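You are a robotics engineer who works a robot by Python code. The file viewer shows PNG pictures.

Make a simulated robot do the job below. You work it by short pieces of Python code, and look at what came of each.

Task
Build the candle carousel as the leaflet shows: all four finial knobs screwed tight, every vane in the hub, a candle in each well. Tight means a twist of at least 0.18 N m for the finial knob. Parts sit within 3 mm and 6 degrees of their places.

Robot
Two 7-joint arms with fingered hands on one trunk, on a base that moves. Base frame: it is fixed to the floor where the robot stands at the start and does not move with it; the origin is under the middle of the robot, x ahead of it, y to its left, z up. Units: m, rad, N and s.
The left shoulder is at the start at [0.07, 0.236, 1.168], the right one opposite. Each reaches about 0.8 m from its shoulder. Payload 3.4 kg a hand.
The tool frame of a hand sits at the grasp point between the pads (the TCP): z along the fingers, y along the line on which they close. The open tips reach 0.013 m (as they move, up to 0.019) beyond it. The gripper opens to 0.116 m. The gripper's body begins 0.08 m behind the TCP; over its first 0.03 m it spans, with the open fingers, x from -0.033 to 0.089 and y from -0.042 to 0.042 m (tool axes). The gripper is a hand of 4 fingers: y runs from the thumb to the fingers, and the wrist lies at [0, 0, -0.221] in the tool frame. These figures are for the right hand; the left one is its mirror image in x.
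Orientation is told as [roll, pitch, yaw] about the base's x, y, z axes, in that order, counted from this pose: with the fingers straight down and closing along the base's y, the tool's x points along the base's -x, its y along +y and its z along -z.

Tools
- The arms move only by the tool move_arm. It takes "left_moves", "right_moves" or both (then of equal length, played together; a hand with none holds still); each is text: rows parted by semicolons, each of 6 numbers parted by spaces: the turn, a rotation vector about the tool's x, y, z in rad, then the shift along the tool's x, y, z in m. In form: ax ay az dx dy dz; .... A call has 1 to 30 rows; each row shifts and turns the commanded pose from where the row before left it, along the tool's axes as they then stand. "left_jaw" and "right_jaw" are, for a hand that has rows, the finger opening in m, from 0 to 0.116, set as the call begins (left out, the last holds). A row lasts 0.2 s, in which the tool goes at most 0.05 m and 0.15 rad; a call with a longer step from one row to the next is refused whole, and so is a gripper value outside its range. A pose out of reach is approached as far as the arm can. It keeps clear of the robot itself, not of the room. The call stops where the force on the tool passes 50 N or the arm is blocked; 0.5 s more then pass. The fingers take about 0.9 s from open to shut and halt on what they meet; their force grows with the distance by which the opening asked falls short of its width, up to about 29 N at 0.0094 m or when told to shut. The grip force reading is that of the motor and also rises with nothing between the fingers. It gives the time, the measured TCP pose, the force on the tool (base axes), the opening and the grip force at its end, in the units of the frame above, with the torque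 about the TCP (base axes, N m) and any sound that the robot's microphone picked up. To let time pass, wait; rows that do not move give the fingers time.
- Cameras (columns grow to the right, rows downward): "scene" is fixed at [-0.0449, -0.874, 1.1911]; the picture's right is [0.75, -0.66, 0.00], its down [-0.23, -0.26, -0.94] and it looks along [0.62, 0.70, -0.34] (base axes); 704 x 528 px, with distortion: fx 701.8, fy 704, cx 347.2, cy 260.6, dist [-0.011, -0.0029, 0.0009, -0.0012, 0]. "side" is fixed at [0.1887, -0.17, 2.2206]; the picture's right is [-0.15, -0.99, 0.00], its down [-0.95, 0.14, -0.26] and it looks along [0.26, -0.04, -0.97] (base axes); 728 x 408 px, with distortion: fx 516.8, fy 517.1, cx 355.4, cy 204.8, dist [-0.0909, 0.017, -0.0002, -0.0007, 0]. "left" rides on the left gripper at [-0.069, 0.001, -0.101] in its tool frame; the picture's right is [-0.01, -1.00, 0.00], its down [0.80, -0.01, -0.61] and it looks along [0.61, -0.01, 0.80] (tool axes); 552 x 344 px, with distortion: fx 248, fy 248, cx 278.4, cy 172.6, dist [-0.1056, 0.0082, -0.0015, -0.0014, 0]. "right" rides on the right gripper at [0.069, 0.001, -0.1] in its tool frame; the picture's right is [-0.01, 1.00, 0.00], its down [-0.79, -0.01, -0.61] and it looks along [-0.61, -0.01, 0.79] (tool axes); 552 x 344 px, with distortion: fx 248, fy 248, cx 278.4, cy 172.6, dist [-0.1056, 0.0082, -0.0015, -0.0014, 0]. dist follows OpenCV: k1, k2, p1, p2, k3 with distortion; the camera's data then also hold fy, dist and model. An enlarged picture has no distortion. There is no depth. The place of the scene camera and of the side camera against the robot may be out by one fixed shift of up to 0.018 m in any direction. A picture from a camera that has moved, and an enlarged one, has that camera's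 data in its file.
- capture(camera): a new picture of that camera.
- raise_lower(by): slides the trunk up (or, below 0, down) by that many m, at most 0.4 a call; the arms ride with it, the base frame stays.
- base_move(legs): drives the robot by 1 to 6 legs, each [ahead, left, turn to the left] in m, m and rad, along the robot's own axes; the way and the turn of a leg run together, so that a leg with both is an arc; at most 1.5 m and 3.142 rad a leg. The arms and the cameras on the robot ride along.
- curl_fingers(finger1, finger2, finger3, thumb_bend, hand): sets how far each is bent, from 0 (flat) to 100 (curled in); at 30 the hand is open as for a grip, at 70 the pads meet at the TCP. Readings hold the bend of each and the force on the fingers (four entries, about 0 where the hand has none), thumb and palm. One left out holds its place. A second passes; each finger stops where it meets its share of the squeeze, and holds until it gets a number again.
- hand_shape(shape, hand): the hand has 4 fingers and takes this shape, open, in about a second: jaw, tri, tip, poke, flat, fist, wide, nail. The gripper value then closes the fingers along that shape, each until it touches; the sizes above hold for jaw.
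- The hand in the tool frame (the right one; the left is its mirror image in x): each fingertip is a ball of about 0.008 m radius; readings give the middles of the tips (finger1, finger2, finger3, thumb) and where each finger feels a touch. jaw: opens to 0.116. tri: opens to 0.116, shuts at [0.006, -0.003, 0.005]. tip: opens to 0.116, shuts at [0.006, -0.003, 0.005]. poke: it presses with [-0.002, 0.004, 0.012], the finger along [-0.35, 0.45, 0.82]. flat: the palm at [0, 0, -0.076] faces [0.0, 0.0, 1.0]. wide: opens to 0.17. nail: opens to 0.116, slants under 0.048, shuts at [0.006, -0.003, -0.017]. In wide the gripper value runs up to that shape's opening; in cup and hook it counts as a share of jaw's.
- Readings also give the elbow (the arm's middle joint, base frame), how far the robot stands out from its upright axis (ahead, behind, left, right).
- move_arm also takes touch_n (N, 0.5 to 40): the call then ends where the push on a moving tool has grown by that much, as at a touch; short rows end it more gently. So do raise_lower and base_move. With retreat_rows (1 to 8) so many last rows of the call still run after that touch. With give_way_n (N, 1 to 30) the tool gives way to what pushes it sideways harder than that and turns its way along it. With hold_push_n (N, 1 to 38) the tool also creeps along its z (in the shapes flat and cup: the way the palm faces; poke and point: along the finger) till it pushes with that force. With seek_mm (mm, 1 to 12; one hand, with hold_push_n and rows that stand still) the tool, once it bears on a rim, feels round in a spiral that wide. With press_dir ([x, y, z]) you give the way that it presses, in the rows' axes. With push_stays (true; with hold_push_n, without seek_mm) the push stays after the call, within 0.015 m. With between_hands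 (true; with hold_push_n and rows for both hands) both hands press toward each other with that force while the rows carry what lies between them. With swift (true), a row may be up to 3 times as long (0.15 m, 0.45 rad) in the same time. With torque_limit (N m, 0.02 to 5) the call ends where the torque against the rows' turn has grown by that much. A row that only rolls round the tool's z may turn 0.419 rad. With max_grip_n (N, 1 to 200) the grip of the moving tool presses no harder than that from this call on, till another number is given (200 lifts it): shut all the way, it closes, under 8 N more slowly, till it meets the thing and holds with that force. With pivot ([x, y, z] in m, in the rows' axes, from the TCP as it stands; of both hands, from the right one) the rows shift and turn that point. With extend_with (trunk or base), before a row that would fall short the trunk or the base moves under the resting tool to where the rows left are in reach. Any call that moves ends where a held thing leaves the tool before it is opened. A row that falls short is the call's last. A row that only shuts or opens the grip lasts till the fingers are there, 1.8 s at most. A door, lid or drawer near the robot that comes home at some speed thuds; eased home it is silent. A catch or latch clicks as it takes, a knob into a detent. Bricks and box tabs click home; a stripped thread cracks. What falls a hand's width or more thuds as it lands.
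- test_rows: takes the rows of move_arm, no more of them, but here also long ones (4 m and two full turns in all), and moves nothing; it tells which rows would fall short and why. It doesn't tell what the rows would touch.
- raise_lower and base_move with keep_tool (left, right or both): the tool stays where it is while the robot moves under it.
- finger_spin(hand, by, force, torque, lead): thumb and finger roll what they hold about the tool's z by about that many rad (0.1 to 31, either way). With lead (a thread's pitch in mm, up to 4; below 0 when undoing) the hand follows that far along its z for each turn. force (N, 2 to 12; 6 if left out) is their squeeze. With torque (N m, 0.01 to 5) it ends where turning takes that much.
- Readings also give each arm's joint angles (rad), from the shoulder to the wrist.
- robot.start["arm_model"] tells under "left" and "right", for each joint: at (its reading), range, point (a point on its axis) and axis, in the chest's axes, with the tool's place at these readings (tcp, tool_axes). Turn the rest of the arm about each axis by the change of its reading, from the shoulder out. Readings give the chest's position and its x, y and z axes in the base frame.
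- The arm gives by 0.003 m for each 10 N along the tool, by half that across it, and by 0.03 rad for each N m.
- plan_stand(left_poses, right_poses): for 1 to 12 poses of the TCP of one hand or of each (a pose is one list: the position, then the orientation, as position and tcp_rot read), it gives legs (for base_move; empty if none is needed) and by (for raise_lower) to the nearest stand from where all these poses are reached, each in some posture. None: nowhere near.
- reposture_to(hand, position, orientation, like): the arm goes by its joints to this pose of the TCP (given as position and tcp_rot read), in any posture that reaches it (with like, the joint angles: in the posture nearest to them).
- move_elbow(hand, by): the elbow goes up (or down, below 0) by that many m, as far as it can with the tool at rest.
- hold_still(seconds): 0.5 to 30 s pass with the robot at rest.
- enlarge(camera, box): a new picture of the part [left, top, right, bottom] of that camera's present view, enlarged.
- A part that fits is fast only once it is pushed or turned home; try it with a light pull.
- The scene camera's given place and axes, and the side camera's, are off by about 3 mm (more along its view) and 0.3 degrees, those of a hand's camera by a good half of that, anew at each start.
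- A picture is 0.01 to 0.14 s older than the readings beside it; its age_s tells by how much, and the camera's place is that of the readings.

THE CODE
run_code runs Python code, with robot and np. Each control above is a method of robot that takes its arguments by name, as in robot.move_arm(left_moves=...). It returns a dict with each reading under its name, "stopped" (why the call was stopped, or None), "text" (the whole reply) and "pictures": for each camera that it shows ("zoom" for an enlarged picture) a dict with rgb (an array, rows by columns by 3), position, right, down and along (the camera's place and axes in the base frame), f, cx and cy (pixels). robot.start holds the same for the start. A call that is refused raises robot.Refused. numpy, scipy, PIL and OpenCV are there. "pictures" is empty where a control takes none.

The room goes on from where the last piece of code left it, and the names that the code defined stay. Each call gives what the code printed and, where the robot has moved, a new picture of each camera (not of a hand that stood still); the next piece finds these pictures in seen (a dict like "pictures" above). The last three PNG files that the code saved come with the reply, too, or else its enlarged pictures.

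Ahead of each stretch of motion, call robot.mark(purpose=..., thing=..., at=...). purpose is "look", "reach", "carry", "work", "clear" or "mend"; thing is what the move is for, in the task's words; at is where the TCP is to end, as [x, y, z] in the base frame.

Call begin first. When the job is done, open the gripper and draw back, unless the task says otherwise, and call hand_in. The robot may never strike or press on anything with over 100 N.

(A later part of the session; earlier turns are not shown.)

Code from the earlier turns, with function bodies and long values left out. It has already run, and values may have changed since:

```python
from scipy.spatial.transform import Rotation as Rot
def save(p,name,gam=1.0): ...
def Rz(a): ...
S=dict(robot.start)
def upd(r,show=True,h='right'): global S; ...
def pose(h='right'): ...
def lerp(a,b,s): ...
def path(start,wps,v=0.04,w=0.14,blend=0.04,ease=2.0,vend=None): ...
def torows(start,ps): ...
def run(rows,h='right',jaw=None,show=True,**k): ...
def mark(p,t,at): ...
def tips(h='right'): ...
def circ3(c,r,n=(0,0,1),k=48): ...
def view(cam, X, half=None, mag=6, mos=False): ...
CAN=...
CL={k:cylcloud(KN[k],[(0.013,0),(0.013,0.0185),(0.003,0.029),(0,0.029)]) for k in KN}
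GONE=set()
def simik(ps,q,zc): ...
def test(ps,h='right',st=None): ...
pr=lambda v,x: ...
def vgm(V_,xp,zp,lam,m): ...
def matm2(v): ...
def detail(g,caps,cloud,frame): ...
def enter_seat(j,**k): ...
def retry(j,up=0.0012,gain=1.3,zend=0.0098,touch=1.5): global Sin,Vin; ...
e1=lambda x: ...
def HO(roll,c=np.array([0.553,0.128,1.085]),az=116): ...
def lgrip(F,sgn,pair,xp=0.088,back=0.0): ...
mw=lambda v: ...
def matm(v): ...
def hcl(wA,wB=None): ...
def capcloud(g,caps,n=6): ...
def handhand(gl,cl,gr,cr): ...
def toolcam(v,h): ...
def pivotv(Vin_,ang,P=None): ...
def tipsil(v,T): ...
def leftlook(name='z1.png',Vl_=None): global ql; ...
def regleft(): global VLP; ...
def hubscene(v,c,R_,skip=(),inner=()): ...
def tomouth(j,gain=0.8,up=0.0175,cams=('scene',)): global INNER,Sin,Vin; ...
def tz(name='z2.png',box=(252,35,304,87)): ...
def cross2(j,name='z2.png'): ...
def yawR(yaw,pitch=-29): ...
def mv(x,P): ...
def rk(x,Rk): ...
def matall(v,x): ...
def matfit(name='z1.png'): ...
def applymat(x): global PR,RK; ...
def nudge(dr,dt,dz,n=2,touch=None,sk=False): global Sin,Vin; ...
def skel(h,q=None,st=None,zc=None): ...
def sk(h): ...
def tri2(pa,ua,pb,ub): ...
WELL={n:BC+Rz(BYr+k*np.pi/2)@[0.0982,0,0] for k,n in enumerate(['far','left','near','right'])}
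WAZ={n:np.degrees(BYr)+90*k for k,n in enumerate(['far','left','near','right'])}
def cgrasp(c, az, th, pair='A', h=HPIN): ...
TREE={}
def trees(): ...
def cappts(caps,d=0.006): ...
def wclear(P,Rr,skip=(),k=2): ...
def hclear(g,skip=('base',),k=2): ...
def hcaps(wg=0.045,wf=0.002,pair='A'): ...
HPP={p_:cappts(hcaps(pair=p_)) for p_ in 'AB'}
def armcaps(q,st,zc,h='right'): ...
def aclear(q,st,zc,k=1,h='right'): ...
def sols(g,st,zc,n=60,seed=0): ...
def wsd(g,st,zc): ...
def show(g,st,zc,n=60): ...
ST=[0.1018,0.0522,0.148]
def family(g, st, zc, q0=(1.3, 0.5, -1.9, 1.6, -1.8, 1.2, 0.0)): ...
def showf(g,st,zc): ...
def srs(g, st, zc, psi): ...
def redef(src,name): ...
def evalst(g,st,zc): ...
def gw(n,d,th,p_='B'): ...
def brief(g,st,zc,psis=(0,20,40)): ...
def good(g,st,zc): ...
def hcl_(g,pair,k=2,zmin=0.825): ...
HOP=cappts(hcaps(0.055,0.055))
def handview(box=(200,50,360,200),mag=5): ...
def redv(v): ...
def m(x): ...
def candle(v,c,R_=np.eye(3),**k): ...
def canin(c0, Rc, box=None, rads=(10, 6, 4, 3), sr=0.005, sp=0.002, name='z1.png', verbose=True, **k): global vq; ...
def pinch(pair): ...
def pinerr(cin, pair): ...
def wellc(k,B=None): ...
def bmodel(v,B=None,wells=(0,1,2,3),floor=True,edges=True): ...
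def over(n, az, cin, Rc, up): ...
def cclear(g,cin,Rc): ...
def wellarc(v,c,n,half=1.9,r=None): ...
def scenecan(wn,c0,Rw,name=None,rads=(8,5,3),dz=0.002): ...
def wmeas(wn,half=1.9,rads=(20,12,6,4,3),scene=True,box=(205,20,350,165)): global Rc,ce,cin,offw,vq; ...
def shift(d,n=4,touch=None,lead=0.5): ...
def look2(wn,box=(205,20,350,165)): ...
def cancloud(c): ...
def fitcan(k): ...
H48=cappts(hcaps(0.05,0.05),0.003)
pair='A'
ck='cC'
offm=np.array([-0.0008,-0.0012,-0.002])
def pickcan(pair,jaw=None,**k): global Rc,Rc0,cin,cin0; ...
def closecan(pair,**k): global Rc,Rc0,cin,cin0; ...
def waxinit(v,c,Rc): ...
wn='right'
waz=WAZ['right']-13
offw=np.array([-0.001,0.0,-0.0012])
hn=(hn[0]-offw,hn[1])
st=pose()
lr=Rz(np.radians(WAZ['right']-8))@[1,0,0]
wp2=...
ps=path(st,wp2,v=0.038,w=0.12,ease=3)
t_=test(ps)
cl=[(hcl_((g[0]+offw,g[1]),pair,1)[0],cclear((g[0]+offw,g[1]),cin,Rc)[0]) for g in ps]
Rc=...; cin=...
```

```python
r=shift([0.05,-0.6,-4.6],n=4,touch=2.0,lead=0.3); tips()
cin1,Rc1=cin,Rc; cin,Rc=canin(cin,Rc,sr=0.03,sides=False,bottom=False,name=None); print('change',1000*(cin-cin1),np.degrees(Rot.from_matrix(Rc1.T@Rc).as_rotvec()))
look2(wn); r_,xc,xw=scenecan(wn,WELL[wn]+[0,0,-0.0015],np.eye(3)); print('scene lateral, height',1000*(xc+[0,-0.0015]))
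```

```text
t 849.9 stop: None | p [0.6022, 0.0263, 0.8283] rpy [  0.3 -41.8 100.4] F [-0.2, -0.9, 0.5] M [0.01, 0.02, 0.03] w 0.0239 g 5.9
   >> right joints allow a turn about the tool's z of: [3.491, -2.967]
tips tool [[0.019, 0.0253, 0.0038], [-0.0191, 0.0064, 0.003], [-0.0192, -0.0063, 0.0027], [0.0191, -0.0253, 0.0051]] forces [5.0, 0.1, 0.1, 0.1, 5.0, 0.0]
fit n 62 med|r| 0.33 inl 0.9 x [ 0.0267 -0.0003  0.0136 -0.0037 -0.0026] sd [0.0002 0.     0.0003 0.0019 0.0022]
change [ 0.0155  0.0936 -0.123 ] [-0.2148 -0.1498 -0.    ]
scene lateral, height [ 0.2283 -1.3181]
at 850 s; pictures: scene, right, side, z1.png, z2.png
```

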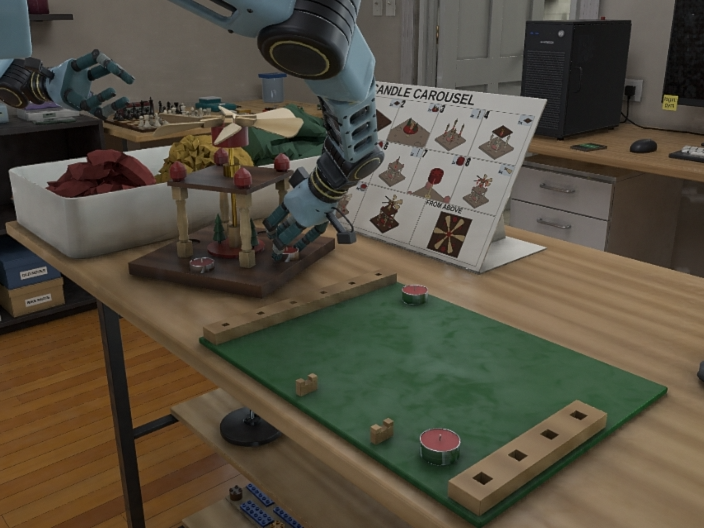

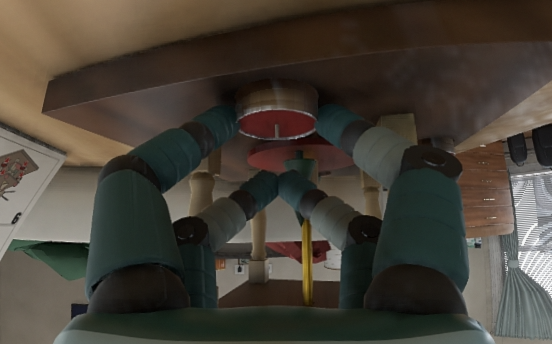

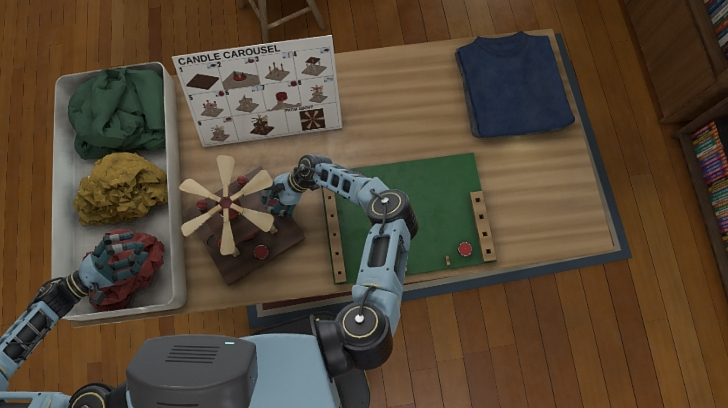

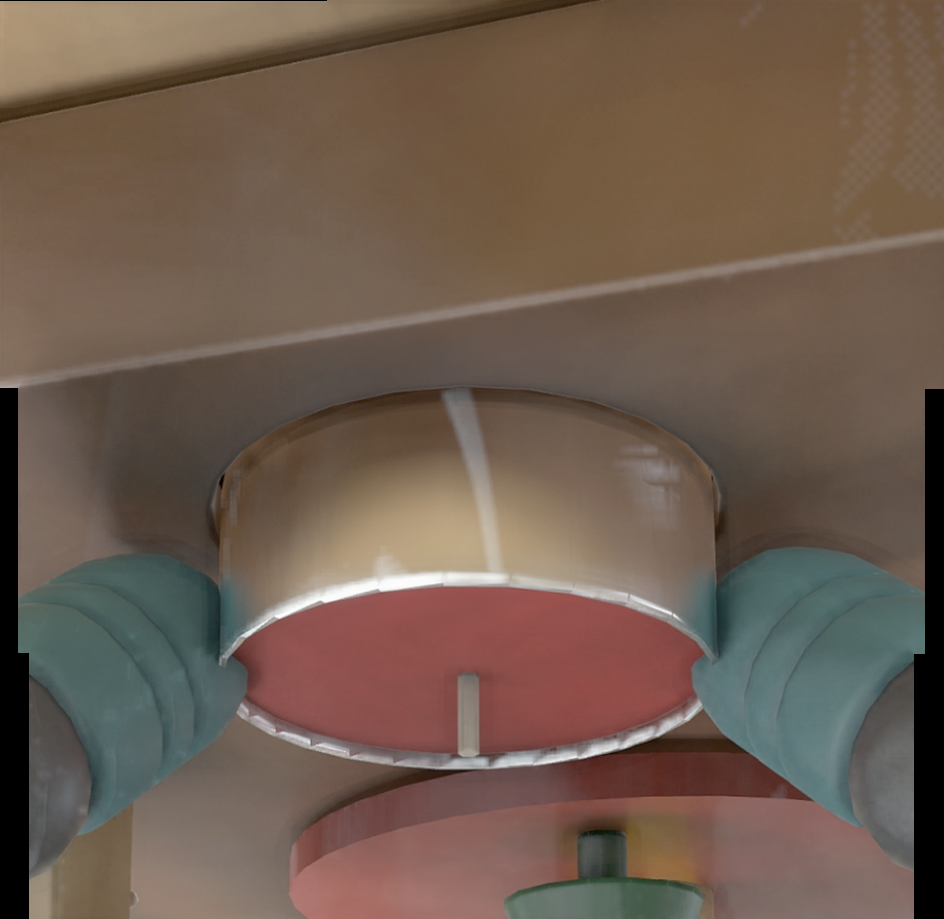

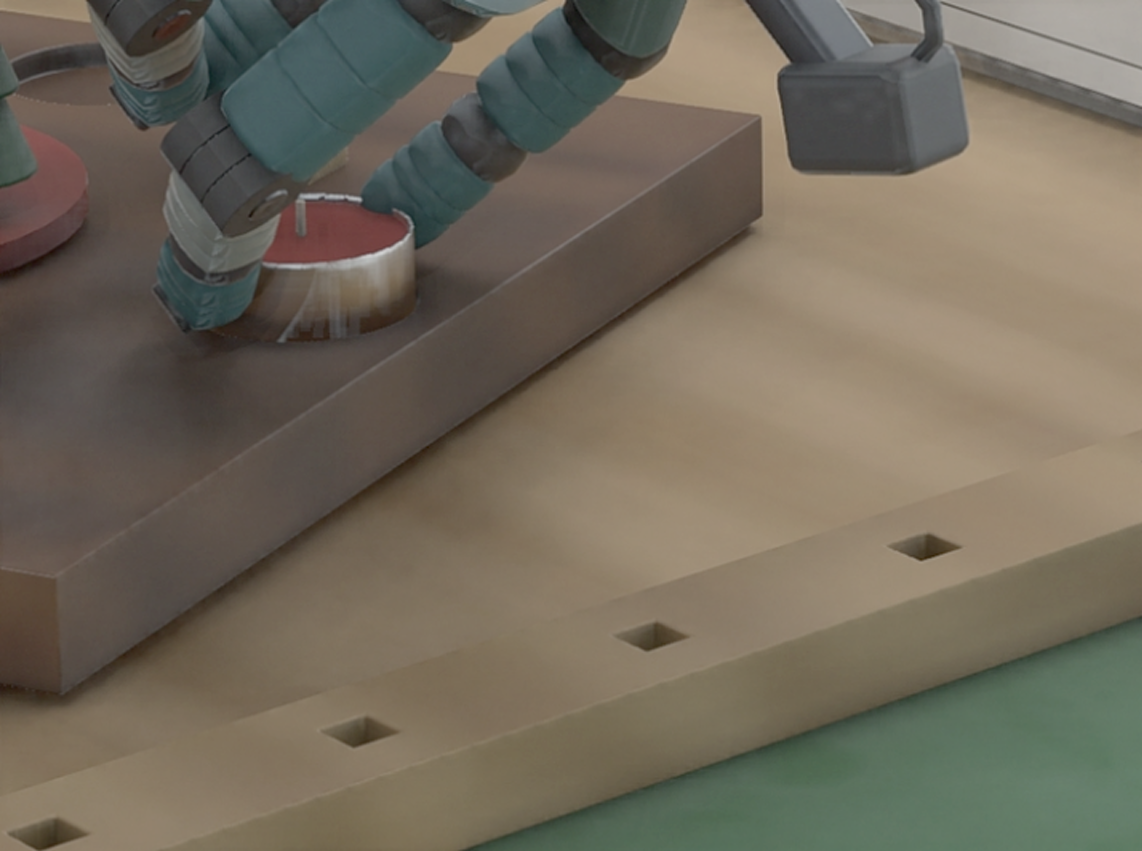

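```python
p,R_=pose(); mark('clear','candle',p+[0.02,-0.06,0.03])
r=upd(robot.curl_fingers(finger1=54.5,thumb_bend=54.5,hand='right')); tips(); print(S['right_bend'])
look2(wn); r_,xc,xw=scenecan(wn,WELL[wn]+[0,0,-0.004],np.eye(3)); print('scene lateral, height',1000*(xc+[0,-0.004]))
p,R_=pose(); cs_,Rs_=canin(cin+R_.T@[0,0,-0.0025],Rc,sr=0.03,bottom=False,name=None); print('moved (world)',1000*R_@(cs_-cin),'tilt',np.degrees((R_@Rs_)[:2,2]))
CL['wright']=cancloud(WELL['right']-[0,0,0.004]); trees()
```

```text
t 850.8 stop: None | p [0.6022, 0.0263, 0.8284] rpy [  0.3 -41.8 100.4] F [0.3, -0.2, 0.0] M [0.02, 0.01, 0.01] w 0.0468 g 0.0
tips tool [[0.0194, 0.0309, 0.0042], [-0.0191, 0.0064, 0.003], [-0.0192, -0.0063, 0.0027], [0.0192, -0.0308, 0.0036]] forces [0.0, 0.0, 0.0, 0.0, 0.0, 0.0]
[55.0, 71.0, 71.0, 54.0]
scene lateral, height [ 0.4103 -3.3747]
fit n 82 med|r| 0.3 inl 0.94 x [ 0.028  -0.0009  0.0155  0.0054  0.0057] sd [0.0001 0.     0.0001 0.0017 0.0016]
moved (world) [ 0.4998  0.4246 -2.3456] tilt [-0.077   0.0763]
at 851 s; pictures: scene, right, side, z1.png, z2.png
```

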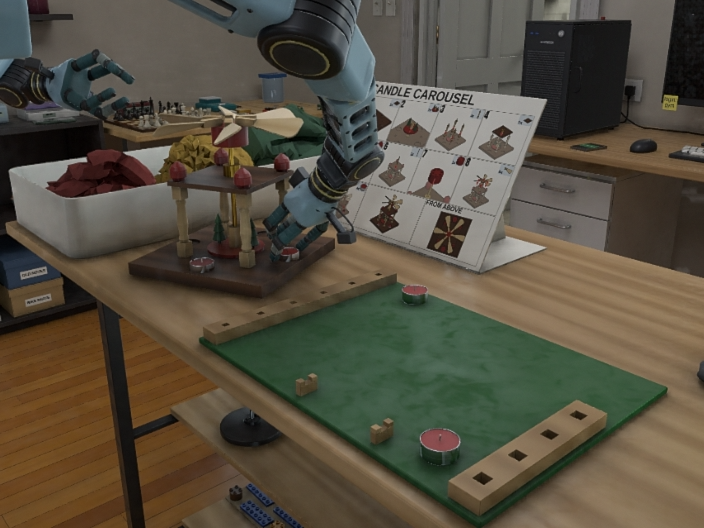

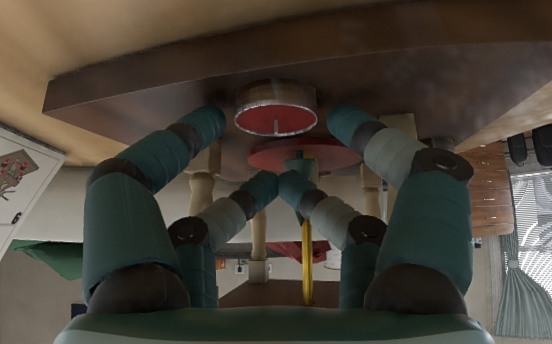

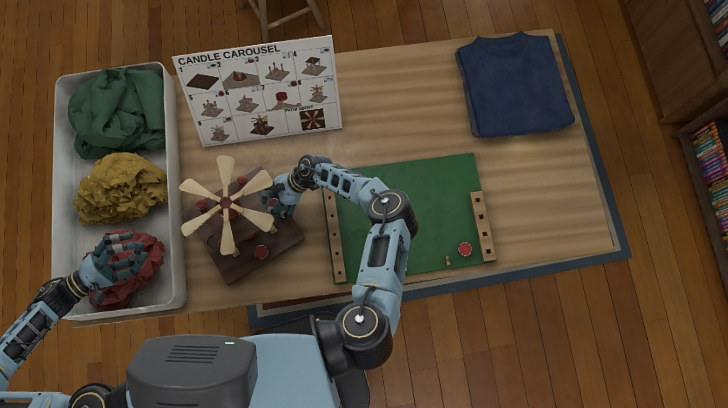

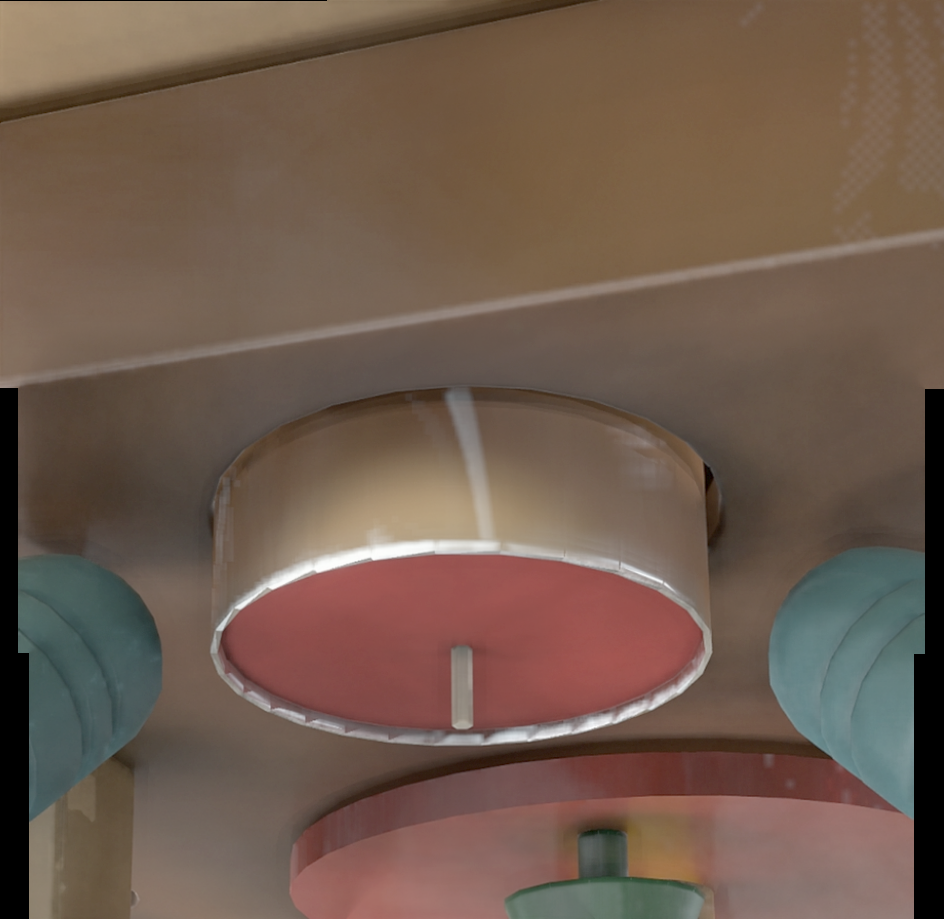

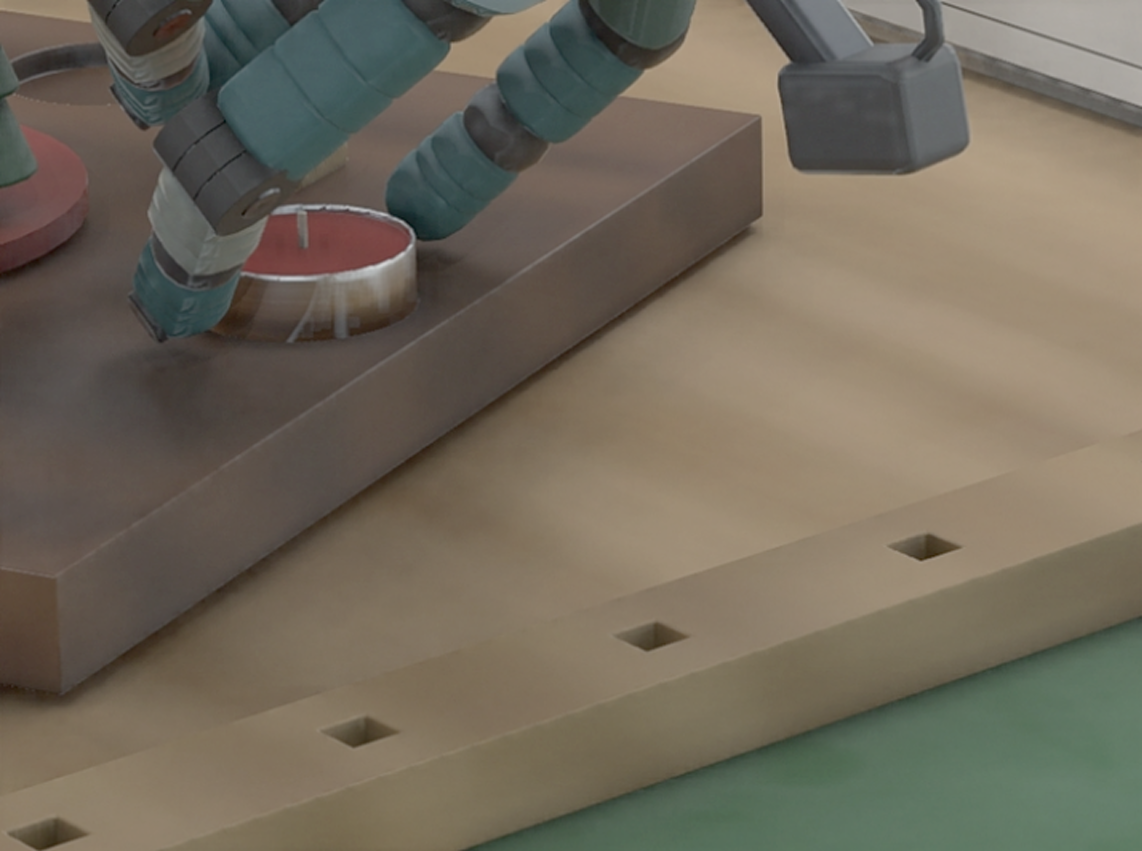

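```python
import inspect
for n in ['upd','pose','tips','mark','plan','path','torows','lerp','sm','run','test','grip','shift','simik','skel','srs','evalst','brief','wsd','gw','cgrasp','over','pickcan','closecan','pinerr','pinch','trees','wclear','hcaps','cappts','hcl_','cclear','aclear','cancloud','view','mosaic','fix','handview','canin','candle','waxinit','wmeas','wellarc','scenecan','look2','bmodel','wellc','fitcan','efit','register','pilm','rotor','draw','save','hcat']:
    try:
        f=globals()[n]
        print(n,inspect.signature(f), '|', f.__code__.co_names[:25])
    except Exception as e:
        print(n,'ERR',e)
print(pose('right') if True else None)
print(ST,CAN,WELL,WAZ,GONE,list(CL.keys()))
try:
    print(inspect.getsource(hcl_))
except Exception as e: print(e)
```

```text
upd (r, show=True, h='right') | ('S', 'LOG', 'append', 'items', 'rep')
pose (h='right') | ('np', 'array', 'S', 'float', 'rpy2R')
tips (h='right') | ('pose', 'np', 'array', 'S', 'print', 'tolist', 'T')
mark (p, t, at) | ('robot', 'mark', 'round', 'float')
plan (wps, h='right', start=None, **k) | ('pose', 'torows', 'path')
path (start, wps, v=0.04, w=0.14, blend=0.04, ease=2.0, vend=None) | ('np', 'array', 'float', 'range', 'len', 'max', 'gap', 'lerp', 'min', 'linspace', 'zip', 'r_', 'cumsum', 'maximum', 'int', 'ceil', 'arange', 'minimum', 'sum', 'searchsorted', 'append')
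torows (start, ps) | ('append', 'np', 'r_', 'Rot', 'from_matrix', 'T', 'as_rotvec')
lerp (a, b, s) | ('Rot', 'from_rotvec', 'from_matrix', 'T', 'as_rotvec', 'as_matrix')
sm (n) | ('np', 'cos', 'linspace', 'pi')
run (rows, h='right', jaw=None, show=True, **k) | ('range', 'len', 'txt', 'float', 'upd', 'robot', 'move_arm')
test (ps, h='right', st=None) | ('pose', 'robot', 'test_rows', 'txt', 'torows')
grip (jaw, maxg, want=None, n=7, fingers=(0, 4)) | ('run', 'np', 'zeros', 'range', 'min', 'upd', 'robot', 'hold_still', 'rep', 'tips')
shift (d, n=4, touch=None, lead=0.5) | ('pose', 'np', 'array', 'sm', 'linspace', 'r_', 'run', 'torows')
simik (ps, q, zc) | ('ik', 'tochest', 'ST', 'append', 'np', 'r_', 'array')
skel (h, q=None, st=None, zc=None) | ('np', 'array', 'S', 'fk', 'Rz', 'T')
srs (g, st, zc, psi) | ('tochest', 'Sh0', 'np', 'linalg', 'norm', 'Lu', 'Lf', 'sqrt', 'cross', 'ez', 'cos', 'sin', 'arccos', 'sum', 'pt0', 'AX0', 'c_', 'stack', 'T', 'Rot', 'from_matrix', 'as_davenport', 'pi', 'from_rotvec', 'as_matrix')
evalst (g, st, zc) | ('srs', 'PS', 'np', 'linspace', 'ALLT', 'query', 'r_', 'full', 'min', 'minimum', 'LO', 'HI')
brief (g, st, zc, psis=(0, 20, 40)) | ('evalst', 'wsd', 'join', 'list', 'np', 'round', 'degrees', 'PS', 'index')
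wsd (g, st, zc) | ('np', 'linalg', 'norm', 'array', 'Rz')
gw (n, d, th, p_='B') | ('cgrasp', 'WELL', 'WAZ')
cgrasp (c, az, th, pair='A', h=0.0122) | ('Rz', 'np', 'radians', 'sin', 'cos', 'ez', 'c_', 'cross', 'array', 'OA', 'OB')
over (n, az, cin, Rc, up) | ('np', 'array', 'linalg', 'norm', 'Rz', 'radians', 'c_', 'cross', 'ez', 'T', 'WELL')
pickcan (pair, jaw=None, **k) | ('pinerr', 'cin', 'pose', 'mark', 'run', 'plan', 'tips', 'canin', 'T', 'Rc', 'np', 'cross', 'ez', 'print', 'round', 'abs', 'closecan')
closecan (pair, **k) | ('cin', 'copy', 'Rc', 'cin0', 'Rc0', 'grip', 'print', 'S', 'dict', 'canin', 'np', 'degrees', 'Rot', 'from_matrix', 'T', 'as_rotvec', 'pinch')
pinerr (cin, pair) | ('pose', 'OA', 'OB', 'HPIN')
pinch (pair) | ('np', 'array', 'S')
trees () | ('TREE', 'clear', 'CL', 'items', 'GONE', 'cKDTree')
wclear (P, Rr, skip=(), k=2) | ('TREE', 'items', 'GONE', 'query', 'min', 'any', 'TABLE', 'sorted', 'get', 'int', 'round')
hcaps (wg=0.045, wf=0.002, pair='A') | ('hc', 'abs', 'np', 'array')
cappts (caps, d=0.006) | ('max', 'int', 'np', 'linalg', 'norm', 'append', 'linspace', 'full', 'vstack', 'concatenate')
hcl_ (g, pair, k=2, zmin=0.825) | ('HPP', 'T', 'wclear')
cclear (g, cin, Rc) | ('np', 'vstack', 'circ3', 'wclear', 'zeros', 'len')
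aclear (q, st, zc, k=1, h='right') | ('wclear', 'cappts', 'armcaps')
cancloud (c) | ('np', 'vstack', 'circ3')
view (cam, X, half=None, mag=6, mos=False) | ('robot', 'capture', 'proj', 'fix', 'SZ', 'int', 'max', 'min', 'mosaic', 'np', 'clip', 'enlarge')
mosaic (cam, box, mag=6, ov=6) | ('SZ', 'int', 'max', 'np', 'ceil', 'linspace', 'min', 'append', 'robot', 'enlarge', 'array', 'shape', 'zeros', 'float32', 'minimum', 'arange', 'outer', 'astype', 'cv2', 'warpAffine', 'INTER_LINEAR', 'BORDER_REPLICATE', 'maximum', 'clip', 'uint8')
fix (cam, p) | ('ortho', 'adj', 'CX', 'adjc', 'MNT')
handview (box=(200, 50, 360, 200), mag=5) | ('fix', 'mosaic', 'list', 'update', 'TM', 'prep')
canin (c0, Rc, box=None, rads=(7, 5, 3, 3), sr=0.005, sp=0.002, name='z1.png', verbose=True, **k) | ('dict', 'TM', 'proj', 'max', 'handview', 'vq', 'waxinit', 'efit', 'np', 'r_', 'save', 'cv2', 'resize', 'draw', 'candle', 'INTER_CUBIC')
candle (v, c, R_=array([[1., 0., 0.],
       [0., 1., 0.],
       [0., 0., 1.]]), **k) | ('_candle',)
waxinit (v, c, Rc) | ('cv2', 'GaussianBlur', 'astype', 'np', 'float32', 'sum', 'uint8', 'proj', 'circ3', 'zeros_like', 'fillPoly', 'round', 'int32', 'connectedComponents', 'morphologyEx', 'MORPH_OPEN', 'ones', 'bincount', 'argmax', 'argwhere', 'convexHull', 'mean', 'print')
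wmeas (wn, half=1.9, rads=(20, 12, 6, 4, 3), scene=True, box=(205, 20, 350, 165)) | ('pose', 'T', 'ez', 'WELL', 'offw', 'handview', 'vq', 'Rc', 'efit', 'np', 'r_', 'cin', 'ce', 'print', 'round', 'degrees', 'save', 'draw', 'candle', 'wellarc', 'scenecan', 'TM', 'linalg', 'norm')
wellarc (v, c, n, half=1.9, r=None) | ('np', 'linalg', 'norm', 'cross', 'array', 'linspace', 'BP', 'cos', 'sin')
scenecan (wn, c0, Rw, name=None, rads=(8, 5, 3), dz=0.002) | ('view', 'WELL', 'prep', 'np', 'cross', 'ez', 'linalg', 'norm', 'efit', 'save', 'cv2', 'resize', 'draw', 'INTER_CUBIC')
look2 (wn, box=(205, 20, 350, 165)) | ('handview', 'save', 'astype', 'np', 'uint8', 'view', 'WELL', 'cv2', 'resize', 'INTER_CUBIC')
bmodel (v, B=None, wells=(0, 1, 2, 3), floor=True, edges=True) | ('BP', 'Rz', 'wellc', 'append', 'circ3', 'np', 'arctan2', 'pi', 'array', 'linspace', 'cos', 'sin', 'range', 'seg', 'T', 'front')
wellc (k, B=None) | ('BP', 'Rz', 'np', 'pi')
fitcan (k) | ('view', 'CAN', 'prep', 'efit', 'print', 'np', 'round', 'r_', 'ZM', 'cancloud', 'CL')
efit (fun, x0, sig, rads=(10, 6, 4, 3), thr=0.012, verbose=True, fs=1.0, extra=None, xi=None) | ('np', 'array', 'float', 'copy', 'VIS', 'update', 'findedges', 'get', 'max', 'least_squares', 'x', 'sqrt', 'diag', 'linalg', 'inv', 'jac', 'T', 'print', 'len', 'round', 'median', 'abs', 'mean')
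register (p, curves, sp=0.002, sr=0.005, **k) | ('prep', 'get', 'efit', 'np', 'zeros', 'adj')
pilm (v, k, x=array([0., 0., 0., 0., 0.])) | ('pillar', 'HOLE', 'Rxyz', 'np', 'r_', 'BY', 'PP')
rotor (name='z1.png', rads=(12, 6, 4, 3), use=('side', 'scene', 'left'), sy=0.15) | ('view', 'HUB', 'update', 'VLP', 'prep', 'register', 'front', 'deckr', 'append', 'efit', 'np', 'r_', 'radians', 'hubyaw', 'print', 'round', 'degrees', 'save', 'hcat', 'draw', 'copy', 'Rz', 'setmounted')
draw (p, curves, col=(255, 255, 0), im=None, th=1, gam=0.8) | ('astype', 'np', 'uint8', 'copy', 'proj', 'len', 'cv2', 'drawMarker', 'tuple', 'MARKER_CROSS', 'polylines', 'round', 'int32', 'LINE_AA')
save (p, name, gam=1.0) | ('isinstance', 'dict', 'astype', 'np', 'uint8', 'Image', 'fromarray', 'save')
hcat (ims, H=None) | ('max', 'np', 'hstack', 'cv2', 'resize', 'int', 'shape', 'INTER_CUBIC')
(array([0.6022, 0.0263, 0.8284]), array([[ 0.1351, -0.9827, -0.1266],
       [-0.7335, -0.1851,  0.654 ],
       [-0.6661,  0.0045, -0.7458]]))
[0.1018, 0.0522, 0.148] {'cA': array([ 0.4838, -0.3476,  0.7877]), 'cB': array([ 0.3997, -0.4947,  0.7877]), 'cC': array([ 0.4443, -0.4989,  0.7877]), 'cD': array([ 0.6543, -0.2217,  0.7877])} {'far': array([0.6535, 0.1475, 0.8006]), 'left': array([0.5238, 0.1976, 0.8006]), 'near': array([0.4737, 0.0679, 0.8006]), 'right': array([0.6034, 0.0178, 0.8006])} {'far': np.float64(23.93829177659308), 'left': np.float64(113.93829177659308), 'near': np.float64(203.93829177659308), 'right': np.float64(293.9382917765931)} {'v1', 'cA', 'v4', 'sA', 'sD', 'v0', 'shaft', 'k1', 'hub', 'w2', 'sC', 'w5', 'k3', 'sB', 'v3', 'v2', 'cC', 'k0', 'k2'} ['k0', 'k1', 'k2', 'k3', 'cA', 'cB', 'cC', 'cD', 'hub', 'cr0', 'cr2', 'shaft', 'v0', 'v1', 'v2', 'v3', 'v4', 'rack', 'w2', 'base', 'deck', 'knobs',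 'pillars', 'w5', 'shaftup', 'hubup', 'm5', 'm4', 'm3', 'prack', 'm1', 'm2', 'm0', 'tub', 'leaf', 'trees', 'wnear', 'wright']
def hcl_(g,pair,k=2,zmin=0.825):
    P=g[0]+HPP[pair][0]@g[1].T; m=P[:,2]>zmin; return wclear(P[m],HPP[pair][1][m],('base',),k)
at 851 s; pictures: none, as the robot has not moved
```

```python
for n,h in [('A',HPP['A']),('B',HPP['B']),('HOP',HOP),('H48',H48)]:
    P=h[0]; m=(P[:,2]>0.004); print(n,len(P),np.round(P[m],4).tolist()[:12])
print(S['right_fingertips'],S['right_bend'], S['right_joints'] if 'right_joints' in S else [k for k in S])
fitcan('cB'); fitcan('cD'); trees(); print(CAN)
v=view('side',np.array([0.5,-0.2,0.8]),half=(200,150),mag=2); save(v,'z1.png')
v=robot.capture(camera='scene')['pictures']['scene']; save(v,'z2.png')
```

```text
A 113 [[0.019, -0.0305, 0.005], [0.019, 0.0305, 0.005], [-0.019, -0.009, 0.005], [-0.019, 0.009, 0.005]]
B 113 [[0.019, -0.009, 0.005], [0.019, 0.009, 0.005], [-0.019, -0.0305, 0.005], [-0.019, 0.0305, 0.005]]
HOP 113 [[0.019, -0.0355, 0.005], [0.019, 0.0355, 0.005], [-0.019, -0.0355, 0.005], [-0.019, 0.0355, 0.005]]
H48 216 [[0.019, -0.033, 0.005], [0.019, 0.033, 0.005], [-0.019, -0.033, 0.005], [-0.019, 0.033, 0.005]]
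[[0.0194, 0.0309, 0.0042], [-0.0191, 0.0064, 0.003], [-0.0192, -0.0063, 0.0027], [0.0192, -0.0308, 0.0036]] [55.0, 71.0, 71.0, 54.0] ['stopped', 'text', 'clock', 'left_position', 'left_tcp_rot', 'left_wrist_force', 'left_mean force', 'left_moment', 'left_grip_width', 'left_grasp_force', 'left_shape', 'left_bend', 'left_finger forces', 'left_fingertips', 'left_joint angles', 'left_elbow', 'right_position', 'right_tcp_rot', 'right_wrist_force', 'right_mean force', 'right_moment', 'right_grip_width', 'right_grasp_force', 'right_shape', 'right_bend', 'right_finger forces', 'right_fingertips', 'right_joint angles', 'right_elbow', 'trunk travel left (down, up)', 'robot x, y, heading', 'stands out', 'chest position', 'chest axes', 'pictures']
cB [-0.01  0.01]
cD [0.12 0.22]
{'cA': array([ 0.4838, -0.3476,  0.7877]), 'cB': array([ 0.3997, -0.4946,  0.7877]), 'cC': array([ 0.4443, -0.4989,  0.7877]), 'cD': array([ 0.6544, -0.2215,  0.7877])}
at 851 s; pictures: z1.png, z2.png
```

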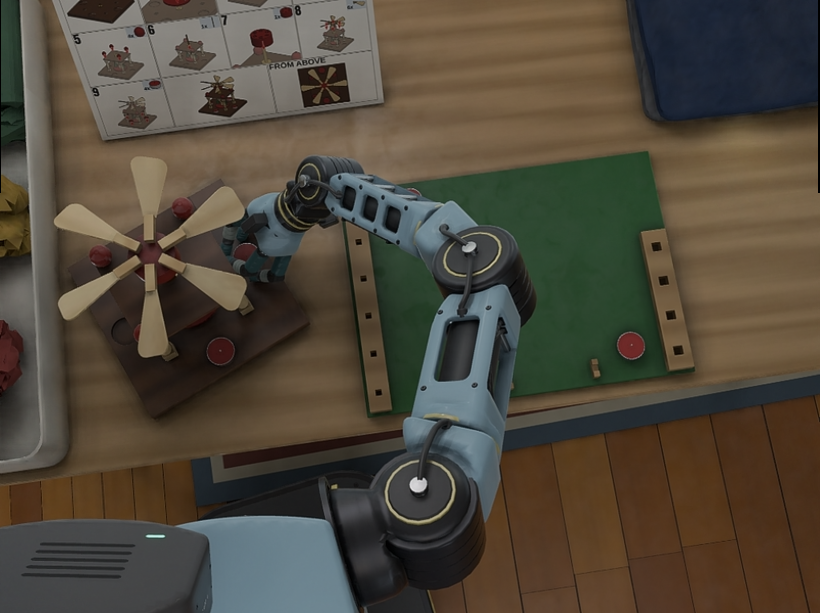

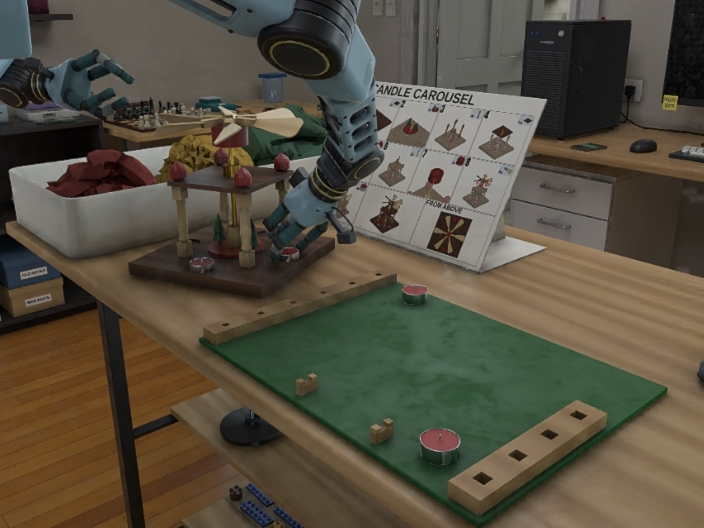

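```python
import time
from scipy.spatial import cKDTree
from scipy.optimize import minimize
names=[n for n in TREE if n not in ('base',)]
print({n:len(CL[n]) for n in names})
LOC=cKDTree(np.vstack([CL[n] for n in names]))
def gcl(g,pair,th=None,can=True):
    P=g[0]+HPP[pair][0]@g[1].T; m=P[:,2]>0.8
    return (LOC.query(P[m])[0]-HPP[pair][1][m]).min()
for th in (34,37,40,43,46):
    print(th,[ (d,hcl_(gw('left',d,th,'B'),'B',3)) for d in (20,25,31,36)])
for n in ['deck','knobs','pillars','tub','m3','m2','trees']:
    print(n,CL[n].min(0),CL[n].max(0))
```

```text
{'cB': 202, 'cD': 202, 'cr0': 134, 'cr2': 134, 'rack': 7984, 'deck': 3344, 'knobs': 384, 'pillars': 2680, 'shaftup': 152, 'hubup': 420, 'm5': 842, 'm4': 842, 'm3': 842, 'prack': 5778, 'm1': 842, 'm2': 842, 'm0': 842, 'tub': 22188, 'leaf': 3500, 'trees': 900, 'wnear': 202, 'wright': 202}
34 [(20, [('tub', 3), ('deck', 7), ('pillars', 11)]), (25, [('deck', 7), ('tub', 8), ('pillars', 12)]), (31, [('deck', 8), ('pillars', 11), ('trees', 14)]), (36, [('pillars', 6), ('deck', 8), ('trees', 13)])]
37 [(20, [('tub', -2), ('pillars', 11), ('deck', 12)]), (25, [('tub', 4), ('deck', 12), ('pillars', 12)]), (31, [('tub', 11), ('deck', 12), ('pillars', 13)]), (36, [('pillars', 8), ('deck', 12), ('trees', 14)])]
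40 [(20, [('tub', -7), ('pillars', 11), ('trees', 15)]), (25, [('tub', 0), ('pillars', 11), ('trees', 15)]), (31, [('tub', 8), ('pillars', 13), ('trees', 16)]), (36, [('pillars', 9), ('tub', 13), ('trees', 16)])]
43 [(20, [('tub', -10), ('pillars', 11), ('trees', 16)]), (25, [('tub', -7), ('pillars', 11), ('trees', 16)]), (31, [('tub', -1), ('pillars', 12), ('trees', 17)]), (36, [('tub', 7), ('pillars', 10), ('trees', 17)])]
46 [(20, [('tub', -19), ('pillars', 12), ('trees', 17)]), (25, [('tub', -16), ('pillars', 12), ('trees', 17)]), (31, [('tub', -10), ('pillars', 12), ('trees', 18)]), (36, [('tub', -2), ('pillars', 11), ('trees', 19)])]
deck [0.4659 0.0092 0.9212] [0.6615 0.2048 0.9292]
knobs [0.4705 0.0139 0.932 ] [0.6573 0.2006 0.9586]
pillars [0.4738 0.0171 0.801 ] [0.654  0.1972 0.921 ]
tub [0.345  0.285  0.7811] [1.035 0.605 0.95 ]
m3 [0.4401 0.0933 1.0051] [0.551  0.1343 1.03  ]
m2 [0.4947 0.1163 1.0051] [0.5635 0.2224 1.03  ]
trees [0.5186 0.0624 0.8007] [0.6086 0.1523 0.8707]
at 851 s; pictures: none, as the robot has not moved
```

```python
TH=37.
GL=gw('left',31,TH,'B'); cinB=GL[1].T@(WELL['left']-[0,0,0.003]-GL[0]); RcB=GL[1].T
def gp(x,wn='left',pair='B'):  # dx,dy,dz (mm; candle bottom over the well's rim), az, tilt
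    return cgrasp(WELL[wn]+0.001*np.array(x[:3]),x[3],x[4],pair)
CC=np.vstack([circ3(np.array([0,0,h]),0.019,k=12) for h in(0,0.015)])
def clr(x,wn='left',pair='B'):
    g=gp(x,wn,pair); c=WELL[wn]+0.001*np.array(x[:3])
    return min(gcl(g,pair),LOC.query(CC+c)[0].min())
def dens(X,n=6): return np.vstack([np.linspace(a,b,n,endpoint=False) for a,b in zip(X[:-1],X[1:])]+[X[-1:]])
X0=np.array([0,0,6,145,TH]); XE=np.array([-140,-10,50,150,TH])
def build(y): return np.vstack([X0,np.c_[y.reshape(-1,4),np.full(len(y)//4,TH)],XE])
def cost(y):
    X=build(y); D=dens(X); c=1000*np.array([clr(x) for x in D])
    return np.exp(-(np.minimum(c,30)-10)/3).mean()+0.002*np.linalg.norm(np.diff(X[:,:3],axis=0),axis=1).sum()+0.0002*(np.diff(X[:,3])**2).sum()+np.maximum(0,6-X[:,2]).sum()
y0=np.array([[-20,10,14,150],[-50,15,18,160],[-90,10,25,160]],float).ravel()
t=time.time(); r=minimize(cost,y0,method='Powell',options=dict(maxfev=900,xtol=0.05)); print(time.time()-t,r.fun); X=build(r.x); print(np.round(X,1))
for x in dens(X,4): print(np.round(x,1),hcl_(gp(x),'B',3))
```

```text
35.7197527885437 0.6099892098539462
[[   0.     0.     6.   145.    37. ]
 [  -2.7    7.7   15.8  146.5   37. ]
 [ -50.5    7.4   24.   143.    37. ]
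 [-129.1  -11.8   46.3  146.3   37. ]
 [-140.   -10.    50.   150.    37. ]]
[  0.   0.   6. 145.  37.] [('pillars', 13), ('tub', 14), ('trees', 15)]
[ -0.7   1.9   8.4 145.4  37. ] [('tub', 14), ('pillars', 14), ('trees', 17)]
[ -1.4   3.8  10.9 145.7  37. ] [('tub', 13), ('pillars', 15), ('m2', 17)]
[ -2.    5.8  13.3 146.1  37. ] [('tub', 13), ('m2', 14), ('pillars', 16)]
[ -2.7   7.7  15.8 146.5  37. ] [('m2', 12), ('tub', 12), ('pillars', 17)]
[-14.7   7.6  17.8 145.6  37. ] [('pillars', 10), ('tub', 12), ('m2', 15)]
[-26.6   7.6  19.9 144.7  37. ] [('pillars', 9), ('tub', 12), ('m2', 18)]
[-38.5   7.5  21.9 143.9  37. ] [('tub', 12), ('pillars', 14), ('m2', 22)]
[-50.5   7.4  24.  143.   37. ] [('tub', 13), ('pillars', 20), ('m2', 25)]
[-70.1   2.6  29.5 143.9  37. ] [('tub', 17), ('pillars', 22), ('m2', 32)]
[-89.8  -2.2  35.1 144.7  37. ] [('tub', 22), ('pillars', 27), ('m3', 39)]
[-109.5   -7.    40.7  145.5   37. ] [('tub', 27), ('pillars', 38), ('m3', 40)]
[-129.1  -11.8   46.3  146.3   37. ] [('tub', 31), ('m3', 47), ('pillars', 51)]
[-131.8  -11.3   47.2  147.2   37. ] [('tub', 31), ('m3', 49), ('pillars', 54)]
[-134.6  -10.9   48.1  148.2   37. ] [('tub', 30), ('m3', 51), ('pillars', 57)]
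[-137.3  -10.4   49.1  149.1   37. ] [('tub', 30), ('m3', 54), ('pillars', 59)]
[-140.  -10.   50.  150.   37.] [('tub', 30), ('m3', 56), ('pillars', 62)]
at 851 s; pictures: none, as the robot has not moved
```

```python
XIN=X.copy()
q0=np.array(S['right_joint angles']); zc=S['chest position'][2]; print(q0,zc)
for az in (70,80,90,100,110):
    G=cgrasp(CAN['cB'],az,TH,'B'); P=G[0]+H48[0]@G[1].T
    print(az,wclear(P,H48[1],('cB',),3),brief(G,ST,zc))
p,R_=pose(); out=Rz(np.radians(-75))@[1,0,0]
G=cgrasp(CAN['cB'],90,TH,'B'); hov=(G[0]+offm*-1+[0,0,0.024],G[1])
w1=(p+[0,0,0.015]+out*0.004,R_,0.008); w2=(p+[0,0,0.025]+out*0.065,R_,0.03)
ps1=path(pose(),[w1,w2,(np.array([0.60,-0.12,0.885]),lerp((p,R_),hov,0.12)[1])],v=0.02,ease=2.0)
for g in ps1: print(np.round(g[0],3),hcl_(g,'A',3))
```

```text
[ 1.086  0.592 -1.792  1.108 -0.801  0.757 -0.068] 1.2926
70 [('table', 10), ('prack', 11), ('cr2', 15)] D 0.438 [-0.6, 1.0, 0.0, 1.6, -2.7, 1.4, 0.7] c349 m0.17 | [-0.5, 1.3, -0.3, 1.6, -2.5, 1.3, 0.9] c350 m0.38 | [0.7, 1.5, -1.6, 1.6, -2.3, 1.2, 1.1] c349 m0.57
80 [('table', 10), ('prack', 13), ('cr2', 21)] D 0.425 [-0.7, 1.0, 0.1, 1.7, -2.8, 1.4, 0.6] c349 m0.06 | [-0.7, 1.2, -0.1, 1.7, -2.6, 1.3, 0.8] c350 m0.25 | [0.2, 1.5, -1.2, 1.7, -2.4, 1.1, 1.1] c349 m0.41
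90 [('table', 10), ('prack', 15), ('cr2', 28)] D 0.414 [-0.8, 0.9, 0.2, 1.8, -2.9, 1.3, 0.5] c353 m-0.03 | [-0.8, 1.2, 0.0, 1.8, -2.7, 1.2, 0.7] c354 m0.12 | [-0.5, 1.5, -0.5, 1.8, -2.6, 1.1, 1.0] c353 m0.25
100 [('table', 10), ('prack', 12), ('cr2', 35)] D 0.405 [-0.9, 0.9, 0.2, 1.8, -3.0, 1.2, 0.3] c361 m-0.12 | [-1.0, 1.1, 0.1, 1.8, -2.9, 1.1, 0.6] c362 m-0.00 | [-1.0, 1.4, -0.0, 1.8, -2.8, 1.0, 0.9] c361 m0.09
110 [('table', 10), ('prack', 11), ('cr2', 41)] D 0.400 [-0.9, 0.8, 0.3, 1.8, -3.0, 1.0, 0.2] c373 m-0.18 | [-1.0, 1.1, 0.2, 1.8, -3.0, 1.0, 0.5] c374 m-0.11 | [-1.2, 1.4, 0.2, 1.8, -2.9, 0.9, 0.8] c374 m-0.06
[0.603 0.025 0.834] [('pillars', 13), ('wright', 17), ('trees', 19)]
[0.604 0.018 0.844] [('wright', 11), ('pillars', 18), ('trees', 26)]
[0.609 0.001 0.847] [('wright', 20), ('pillars', 34), ('m5', 35)]
[ 0.613 -0.017  0.85 ] [('wright', 33), ('table', 44), ('m5', 46)]
[ 0.615 -0.035  0.854] [('wright', 46), ('table', 48), ('m5', 55)]
[ 0.615 -0.052  0.86 ] [('table', 54), ('wright', 58), ('rack', 61)]
[ 0.612 -0.069  0.866] [('rack', 53), ('table', 60), ('wright', 71)]
[ 0.608 -0.086  0.872] [('rack', 50), ('table', 67), ('m5', 82)]
[ 0.604 -0.103  0.879] [('rack', 52), ('table', 73), ('m5', 93)]
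[ 0.601 -0.114  0.883] [('rack', 56), ('table', 78), ('cD', 96)]
[ 0.6   -0.12   0.885] [('rack', 58), ('table', 80), ('cD', 94)]
at 851 s; pictures: none, as the robot has not moved
```

```python
G=cgrasp(CAN['cB'],75,TH,'B'); hov=(G[0]-offm+[0,0,0.024],G[1])
w1=(p+[0,0,0.016]+out*0.003,R_,0.008); w2=(p+[0,0,0.026]+out*0.06,R_)
ps1=path(pose(),[w1,w2],v=0.016,ease=1.5)
for g in ps1: print(np.round(g[0],3),hcl_(g,'A',3))
a=ps1[-1]
ps2=path(a,[(np.array([0.585,-0.13,0.89]),lerp(a,hov,0.15)[1],0.06),(hov[0]+[0.02,0.06,0.05],lerp(a,hov,0.93)[1],0.05),hov],v=0.04,ease=2.0)
Q=simik(ps1+ps2,q0,zc)
for g,q in zip(ps2,Q[len(ps1):]): print(np.round(g[0],3),wclear(g[0]+H48[0]@g[1].T,H48[1],(),2),np.round(q,2),aclear(q[:7],ST,zc))
print(len(ps1),len(ps2)); print(test((ps1+ps2)[:30]))
```

```text
[0.602 0.025 0.834] [('pillars', 13), ('wright', 17), ('trees', 18)]
[0.604 0.021 0.843] [('wright', 11), ('pillars', 16), ('trees', 22)]
[0.607 0.009 0.847] [('wright', 16), ('pillars', 26), ('m5', 29)]
[ 0.61  -0.004  0.849] [('wright', 24), ('m5', 36), ('pillars', 38)]
[ 0.614 -0.016  0.852] [('wright', 33), ('m5', 45), ('table', 45)]
[ 0.616 -0.027  0.853] [('wright', 42), ('table', 47), ('m5', 51)]
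[ 0.618 -0.032  0.854] [('wright', 45), ('table', 48), ('m5', 55)]
[ 0.614 -0.043  0.859] [('base', 46), ('table', 52)] [ 1.14  0.76 -1.79  1.17 -0.8   0.86 -0.11  0.  ] [('m5', 123)]
[ 0.606 -0.066  0.867] [('rack', 56), ('table', 61)] [ 1.19  0.85 -1.83  1.28 -0.85  0.85 -0.03  0.  ] [('m5', 138)]
[ 0.594 -0.101  0.879] [('rack', 53), ('table', 73)] [ 1.28  0.96 -1.9   1.41 -0.94  0.84  0.07  0.  ] [('m5', 163)]
[ 0.58  -0.136  0.886] [('rack', 59), ('table', 82)] [ 1.36  1.06 -1.97  1.53 -1.06  0.85  0.19  0.  ] [('m5', 185)]
[ 0.563 -0.171  0.89 ] [('rack', 69), ('cD', 80)] [ 1.44  1.16 -2.04  1.64 -1.21  0.87  0.33  0.  ] [('m5', 204)]
[ 0.545 -0.206  0.89 ] [('rack', 80), ('cD', 86)] [ 1.51  1.24 -2.11  1.73 -1.37  0.91  0.47  0.  ] [('m4', 218)]
[ 0.527 -0.24   0.89 ] [('table', 90), ('rack', 95)] [ 1.56  1.32 -2.15  1.81 -1.53  0.97  0.59  0.  ] [('m4', 226)]
[ 0.509 -0.274  0.89 ] [('table', 92), ('cr0', 113)] [ 1.59  1.39 -2.19  1.88 -1.68  1.05  0.68  0.  ] [('m4', 234)]
[ 0.49  -0.308  0.89 ] [('table', 91), ('cr0', 99)] [ 1.61  1.46 -2.21  1.93 -1.81  1.12  0.76  0.  ] [('m4', 243)]
[ 0.472 -0.342  0.891] [('cr0', 86), ('table', 90)] [ 1.61  1.53 -2.23  1.97 -1.94  1.2   0.83  0.  ] [('m4', 252)]
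[ 0.454 -0.377  0.891] [('cr0', 81), ('table', 88)] [ 1.6   1.58 -2.25  1.99 -2.06  1.26  0.88  0.  ] [('cr0', 259)]
[ 0.436 -0.411  0.89 ] [('cr2', 80), ('table', 87)] [ 1.58  1.63 -2.27  1.99 -2.17  1.31  0.93  0.  ] [('cr0', 245)]
[ 0.42  -0.445  0.883] [('cr2', 57), ('cB', 77)] [ 1.54  1.64 -2.3   1.96 -2.26  1.32  0.98  0.  ] [('cr0', 224)]
[ 0.407 -0.477  0.865] [('cr2', 38), ('cB', 45)] [ 1.5   1.61 -2.36  1.87 -2.32  1.26  1.03  0.  ] [('cr0', 197)]
[ 0.401 -0.496  0.849] [('cB', 26), ('cr2', 33)] [ 1.46  1.56 -2.4   1.8  -2.33  1.19  1.07  0.  ] [('cr0', 178)]
[ 0.398 -0.505  0.841] [('cB', 18), ('cr2', 35)] [ 1.44  1.53 -2.42  1.75 -2.33  1.15  1.09  0.  ] [('cr0', 170)]
7 16
every row is in reach
right fingertips at the last pose, as now bent (base frame): [[0.362, -0.515, 0.848], [0.394, -0.491, 0.826], [0.406, -0.494, 0.826], [0.422, -0.531, 0.848]]
at 851 s; pictures: scene, side
```

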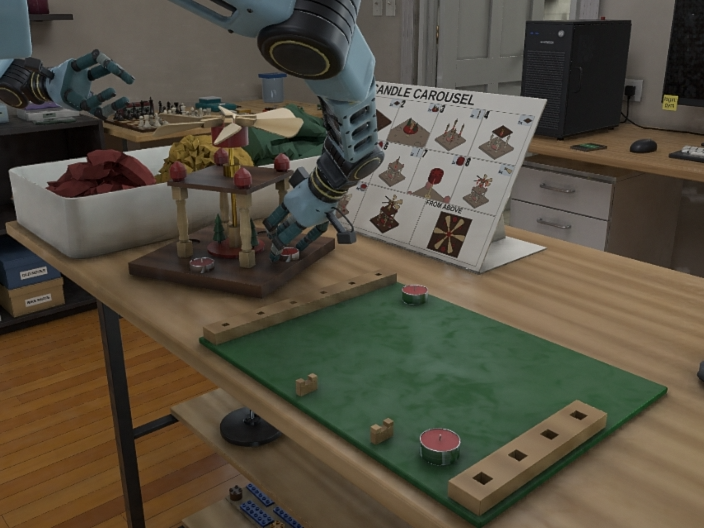

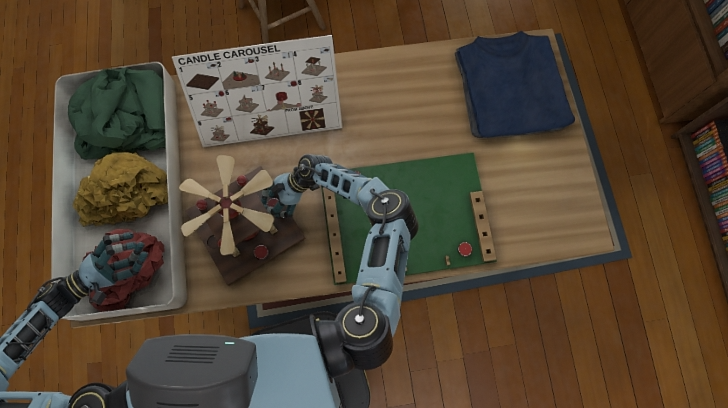

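```python
mark('clear','candle',ps1[-1][0]); r=run(torows(pose(),ps1))
if not r['stopped']:
    a=pose(); ps2=path(a,[(np.array([0.585,-0.13,0.885]),lerp(a,hov,0.15)[1],0.06),(hov[0]+[0.02,0.06,0.04],lerp(a,hov,0.93)[1],0.05),hov],v=0.04,ease=2.0)
    mark('reach','candle',hov[0]); r=run(torows(a,ps2),jaw=0.05); tips()
    p,R_=pose(); print(1000*(p-hov[0]))
    cin,Rc=canin(R_.T@(CAN['cB']-p-offm),R_.T,rads=(20,12,6,4,3)); print('offm',1000*(CAN['cB']-p-R_@cin),'pinerr',1000*pinerr(cin,'B'))
```

```text
t 852.7 stop: None | p [0.6159, -0.0319, 0.8555] rpy [  0.4 -41.9 100.6] F [-1.3, 0.4, -0.3] M [-0.01, 0.02, -0.02] w 0.047 g 0.0
   >> right joints allow a turn about the tool's z of: [3.491, -2.967]
t 856.3 stop: None | p [0.3973, -0.5044, 0.8391] rpy [-0.2 36.8 74.5] F [-0.2, 0.2, 0.6] M [0.0, 0.01, 0.01] w 0.05 g 0.1
   >> right joints allow a turn about the tool's z of: [1.745, -4.014]
tips tool [[0.0183, 0.0319, 0.0047], [-0.0185, 0.0338, 0.0037], [-0.0186, -0.0329, 0.0054], [0.0185, -0.0331, 0.0041]] forces [0.0, 0.0, 0.0, 0.1, 0.0, 0.0]
[-0.2967  1.0827 -1.7682]
fit n 106 med|r| 0.77 inl 0.74 x [-0.0381 -0.0011  0.0326  0.0015 -0.0004] sd [0.0001 0.     0.0002 0.0029 0.0022]
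offm [-1.6873 -0.5307 -2.4378] pinerr [-1.0599  1.7785 22.0401]
at 856 s; pictures: scene, right, side, z1.png
```

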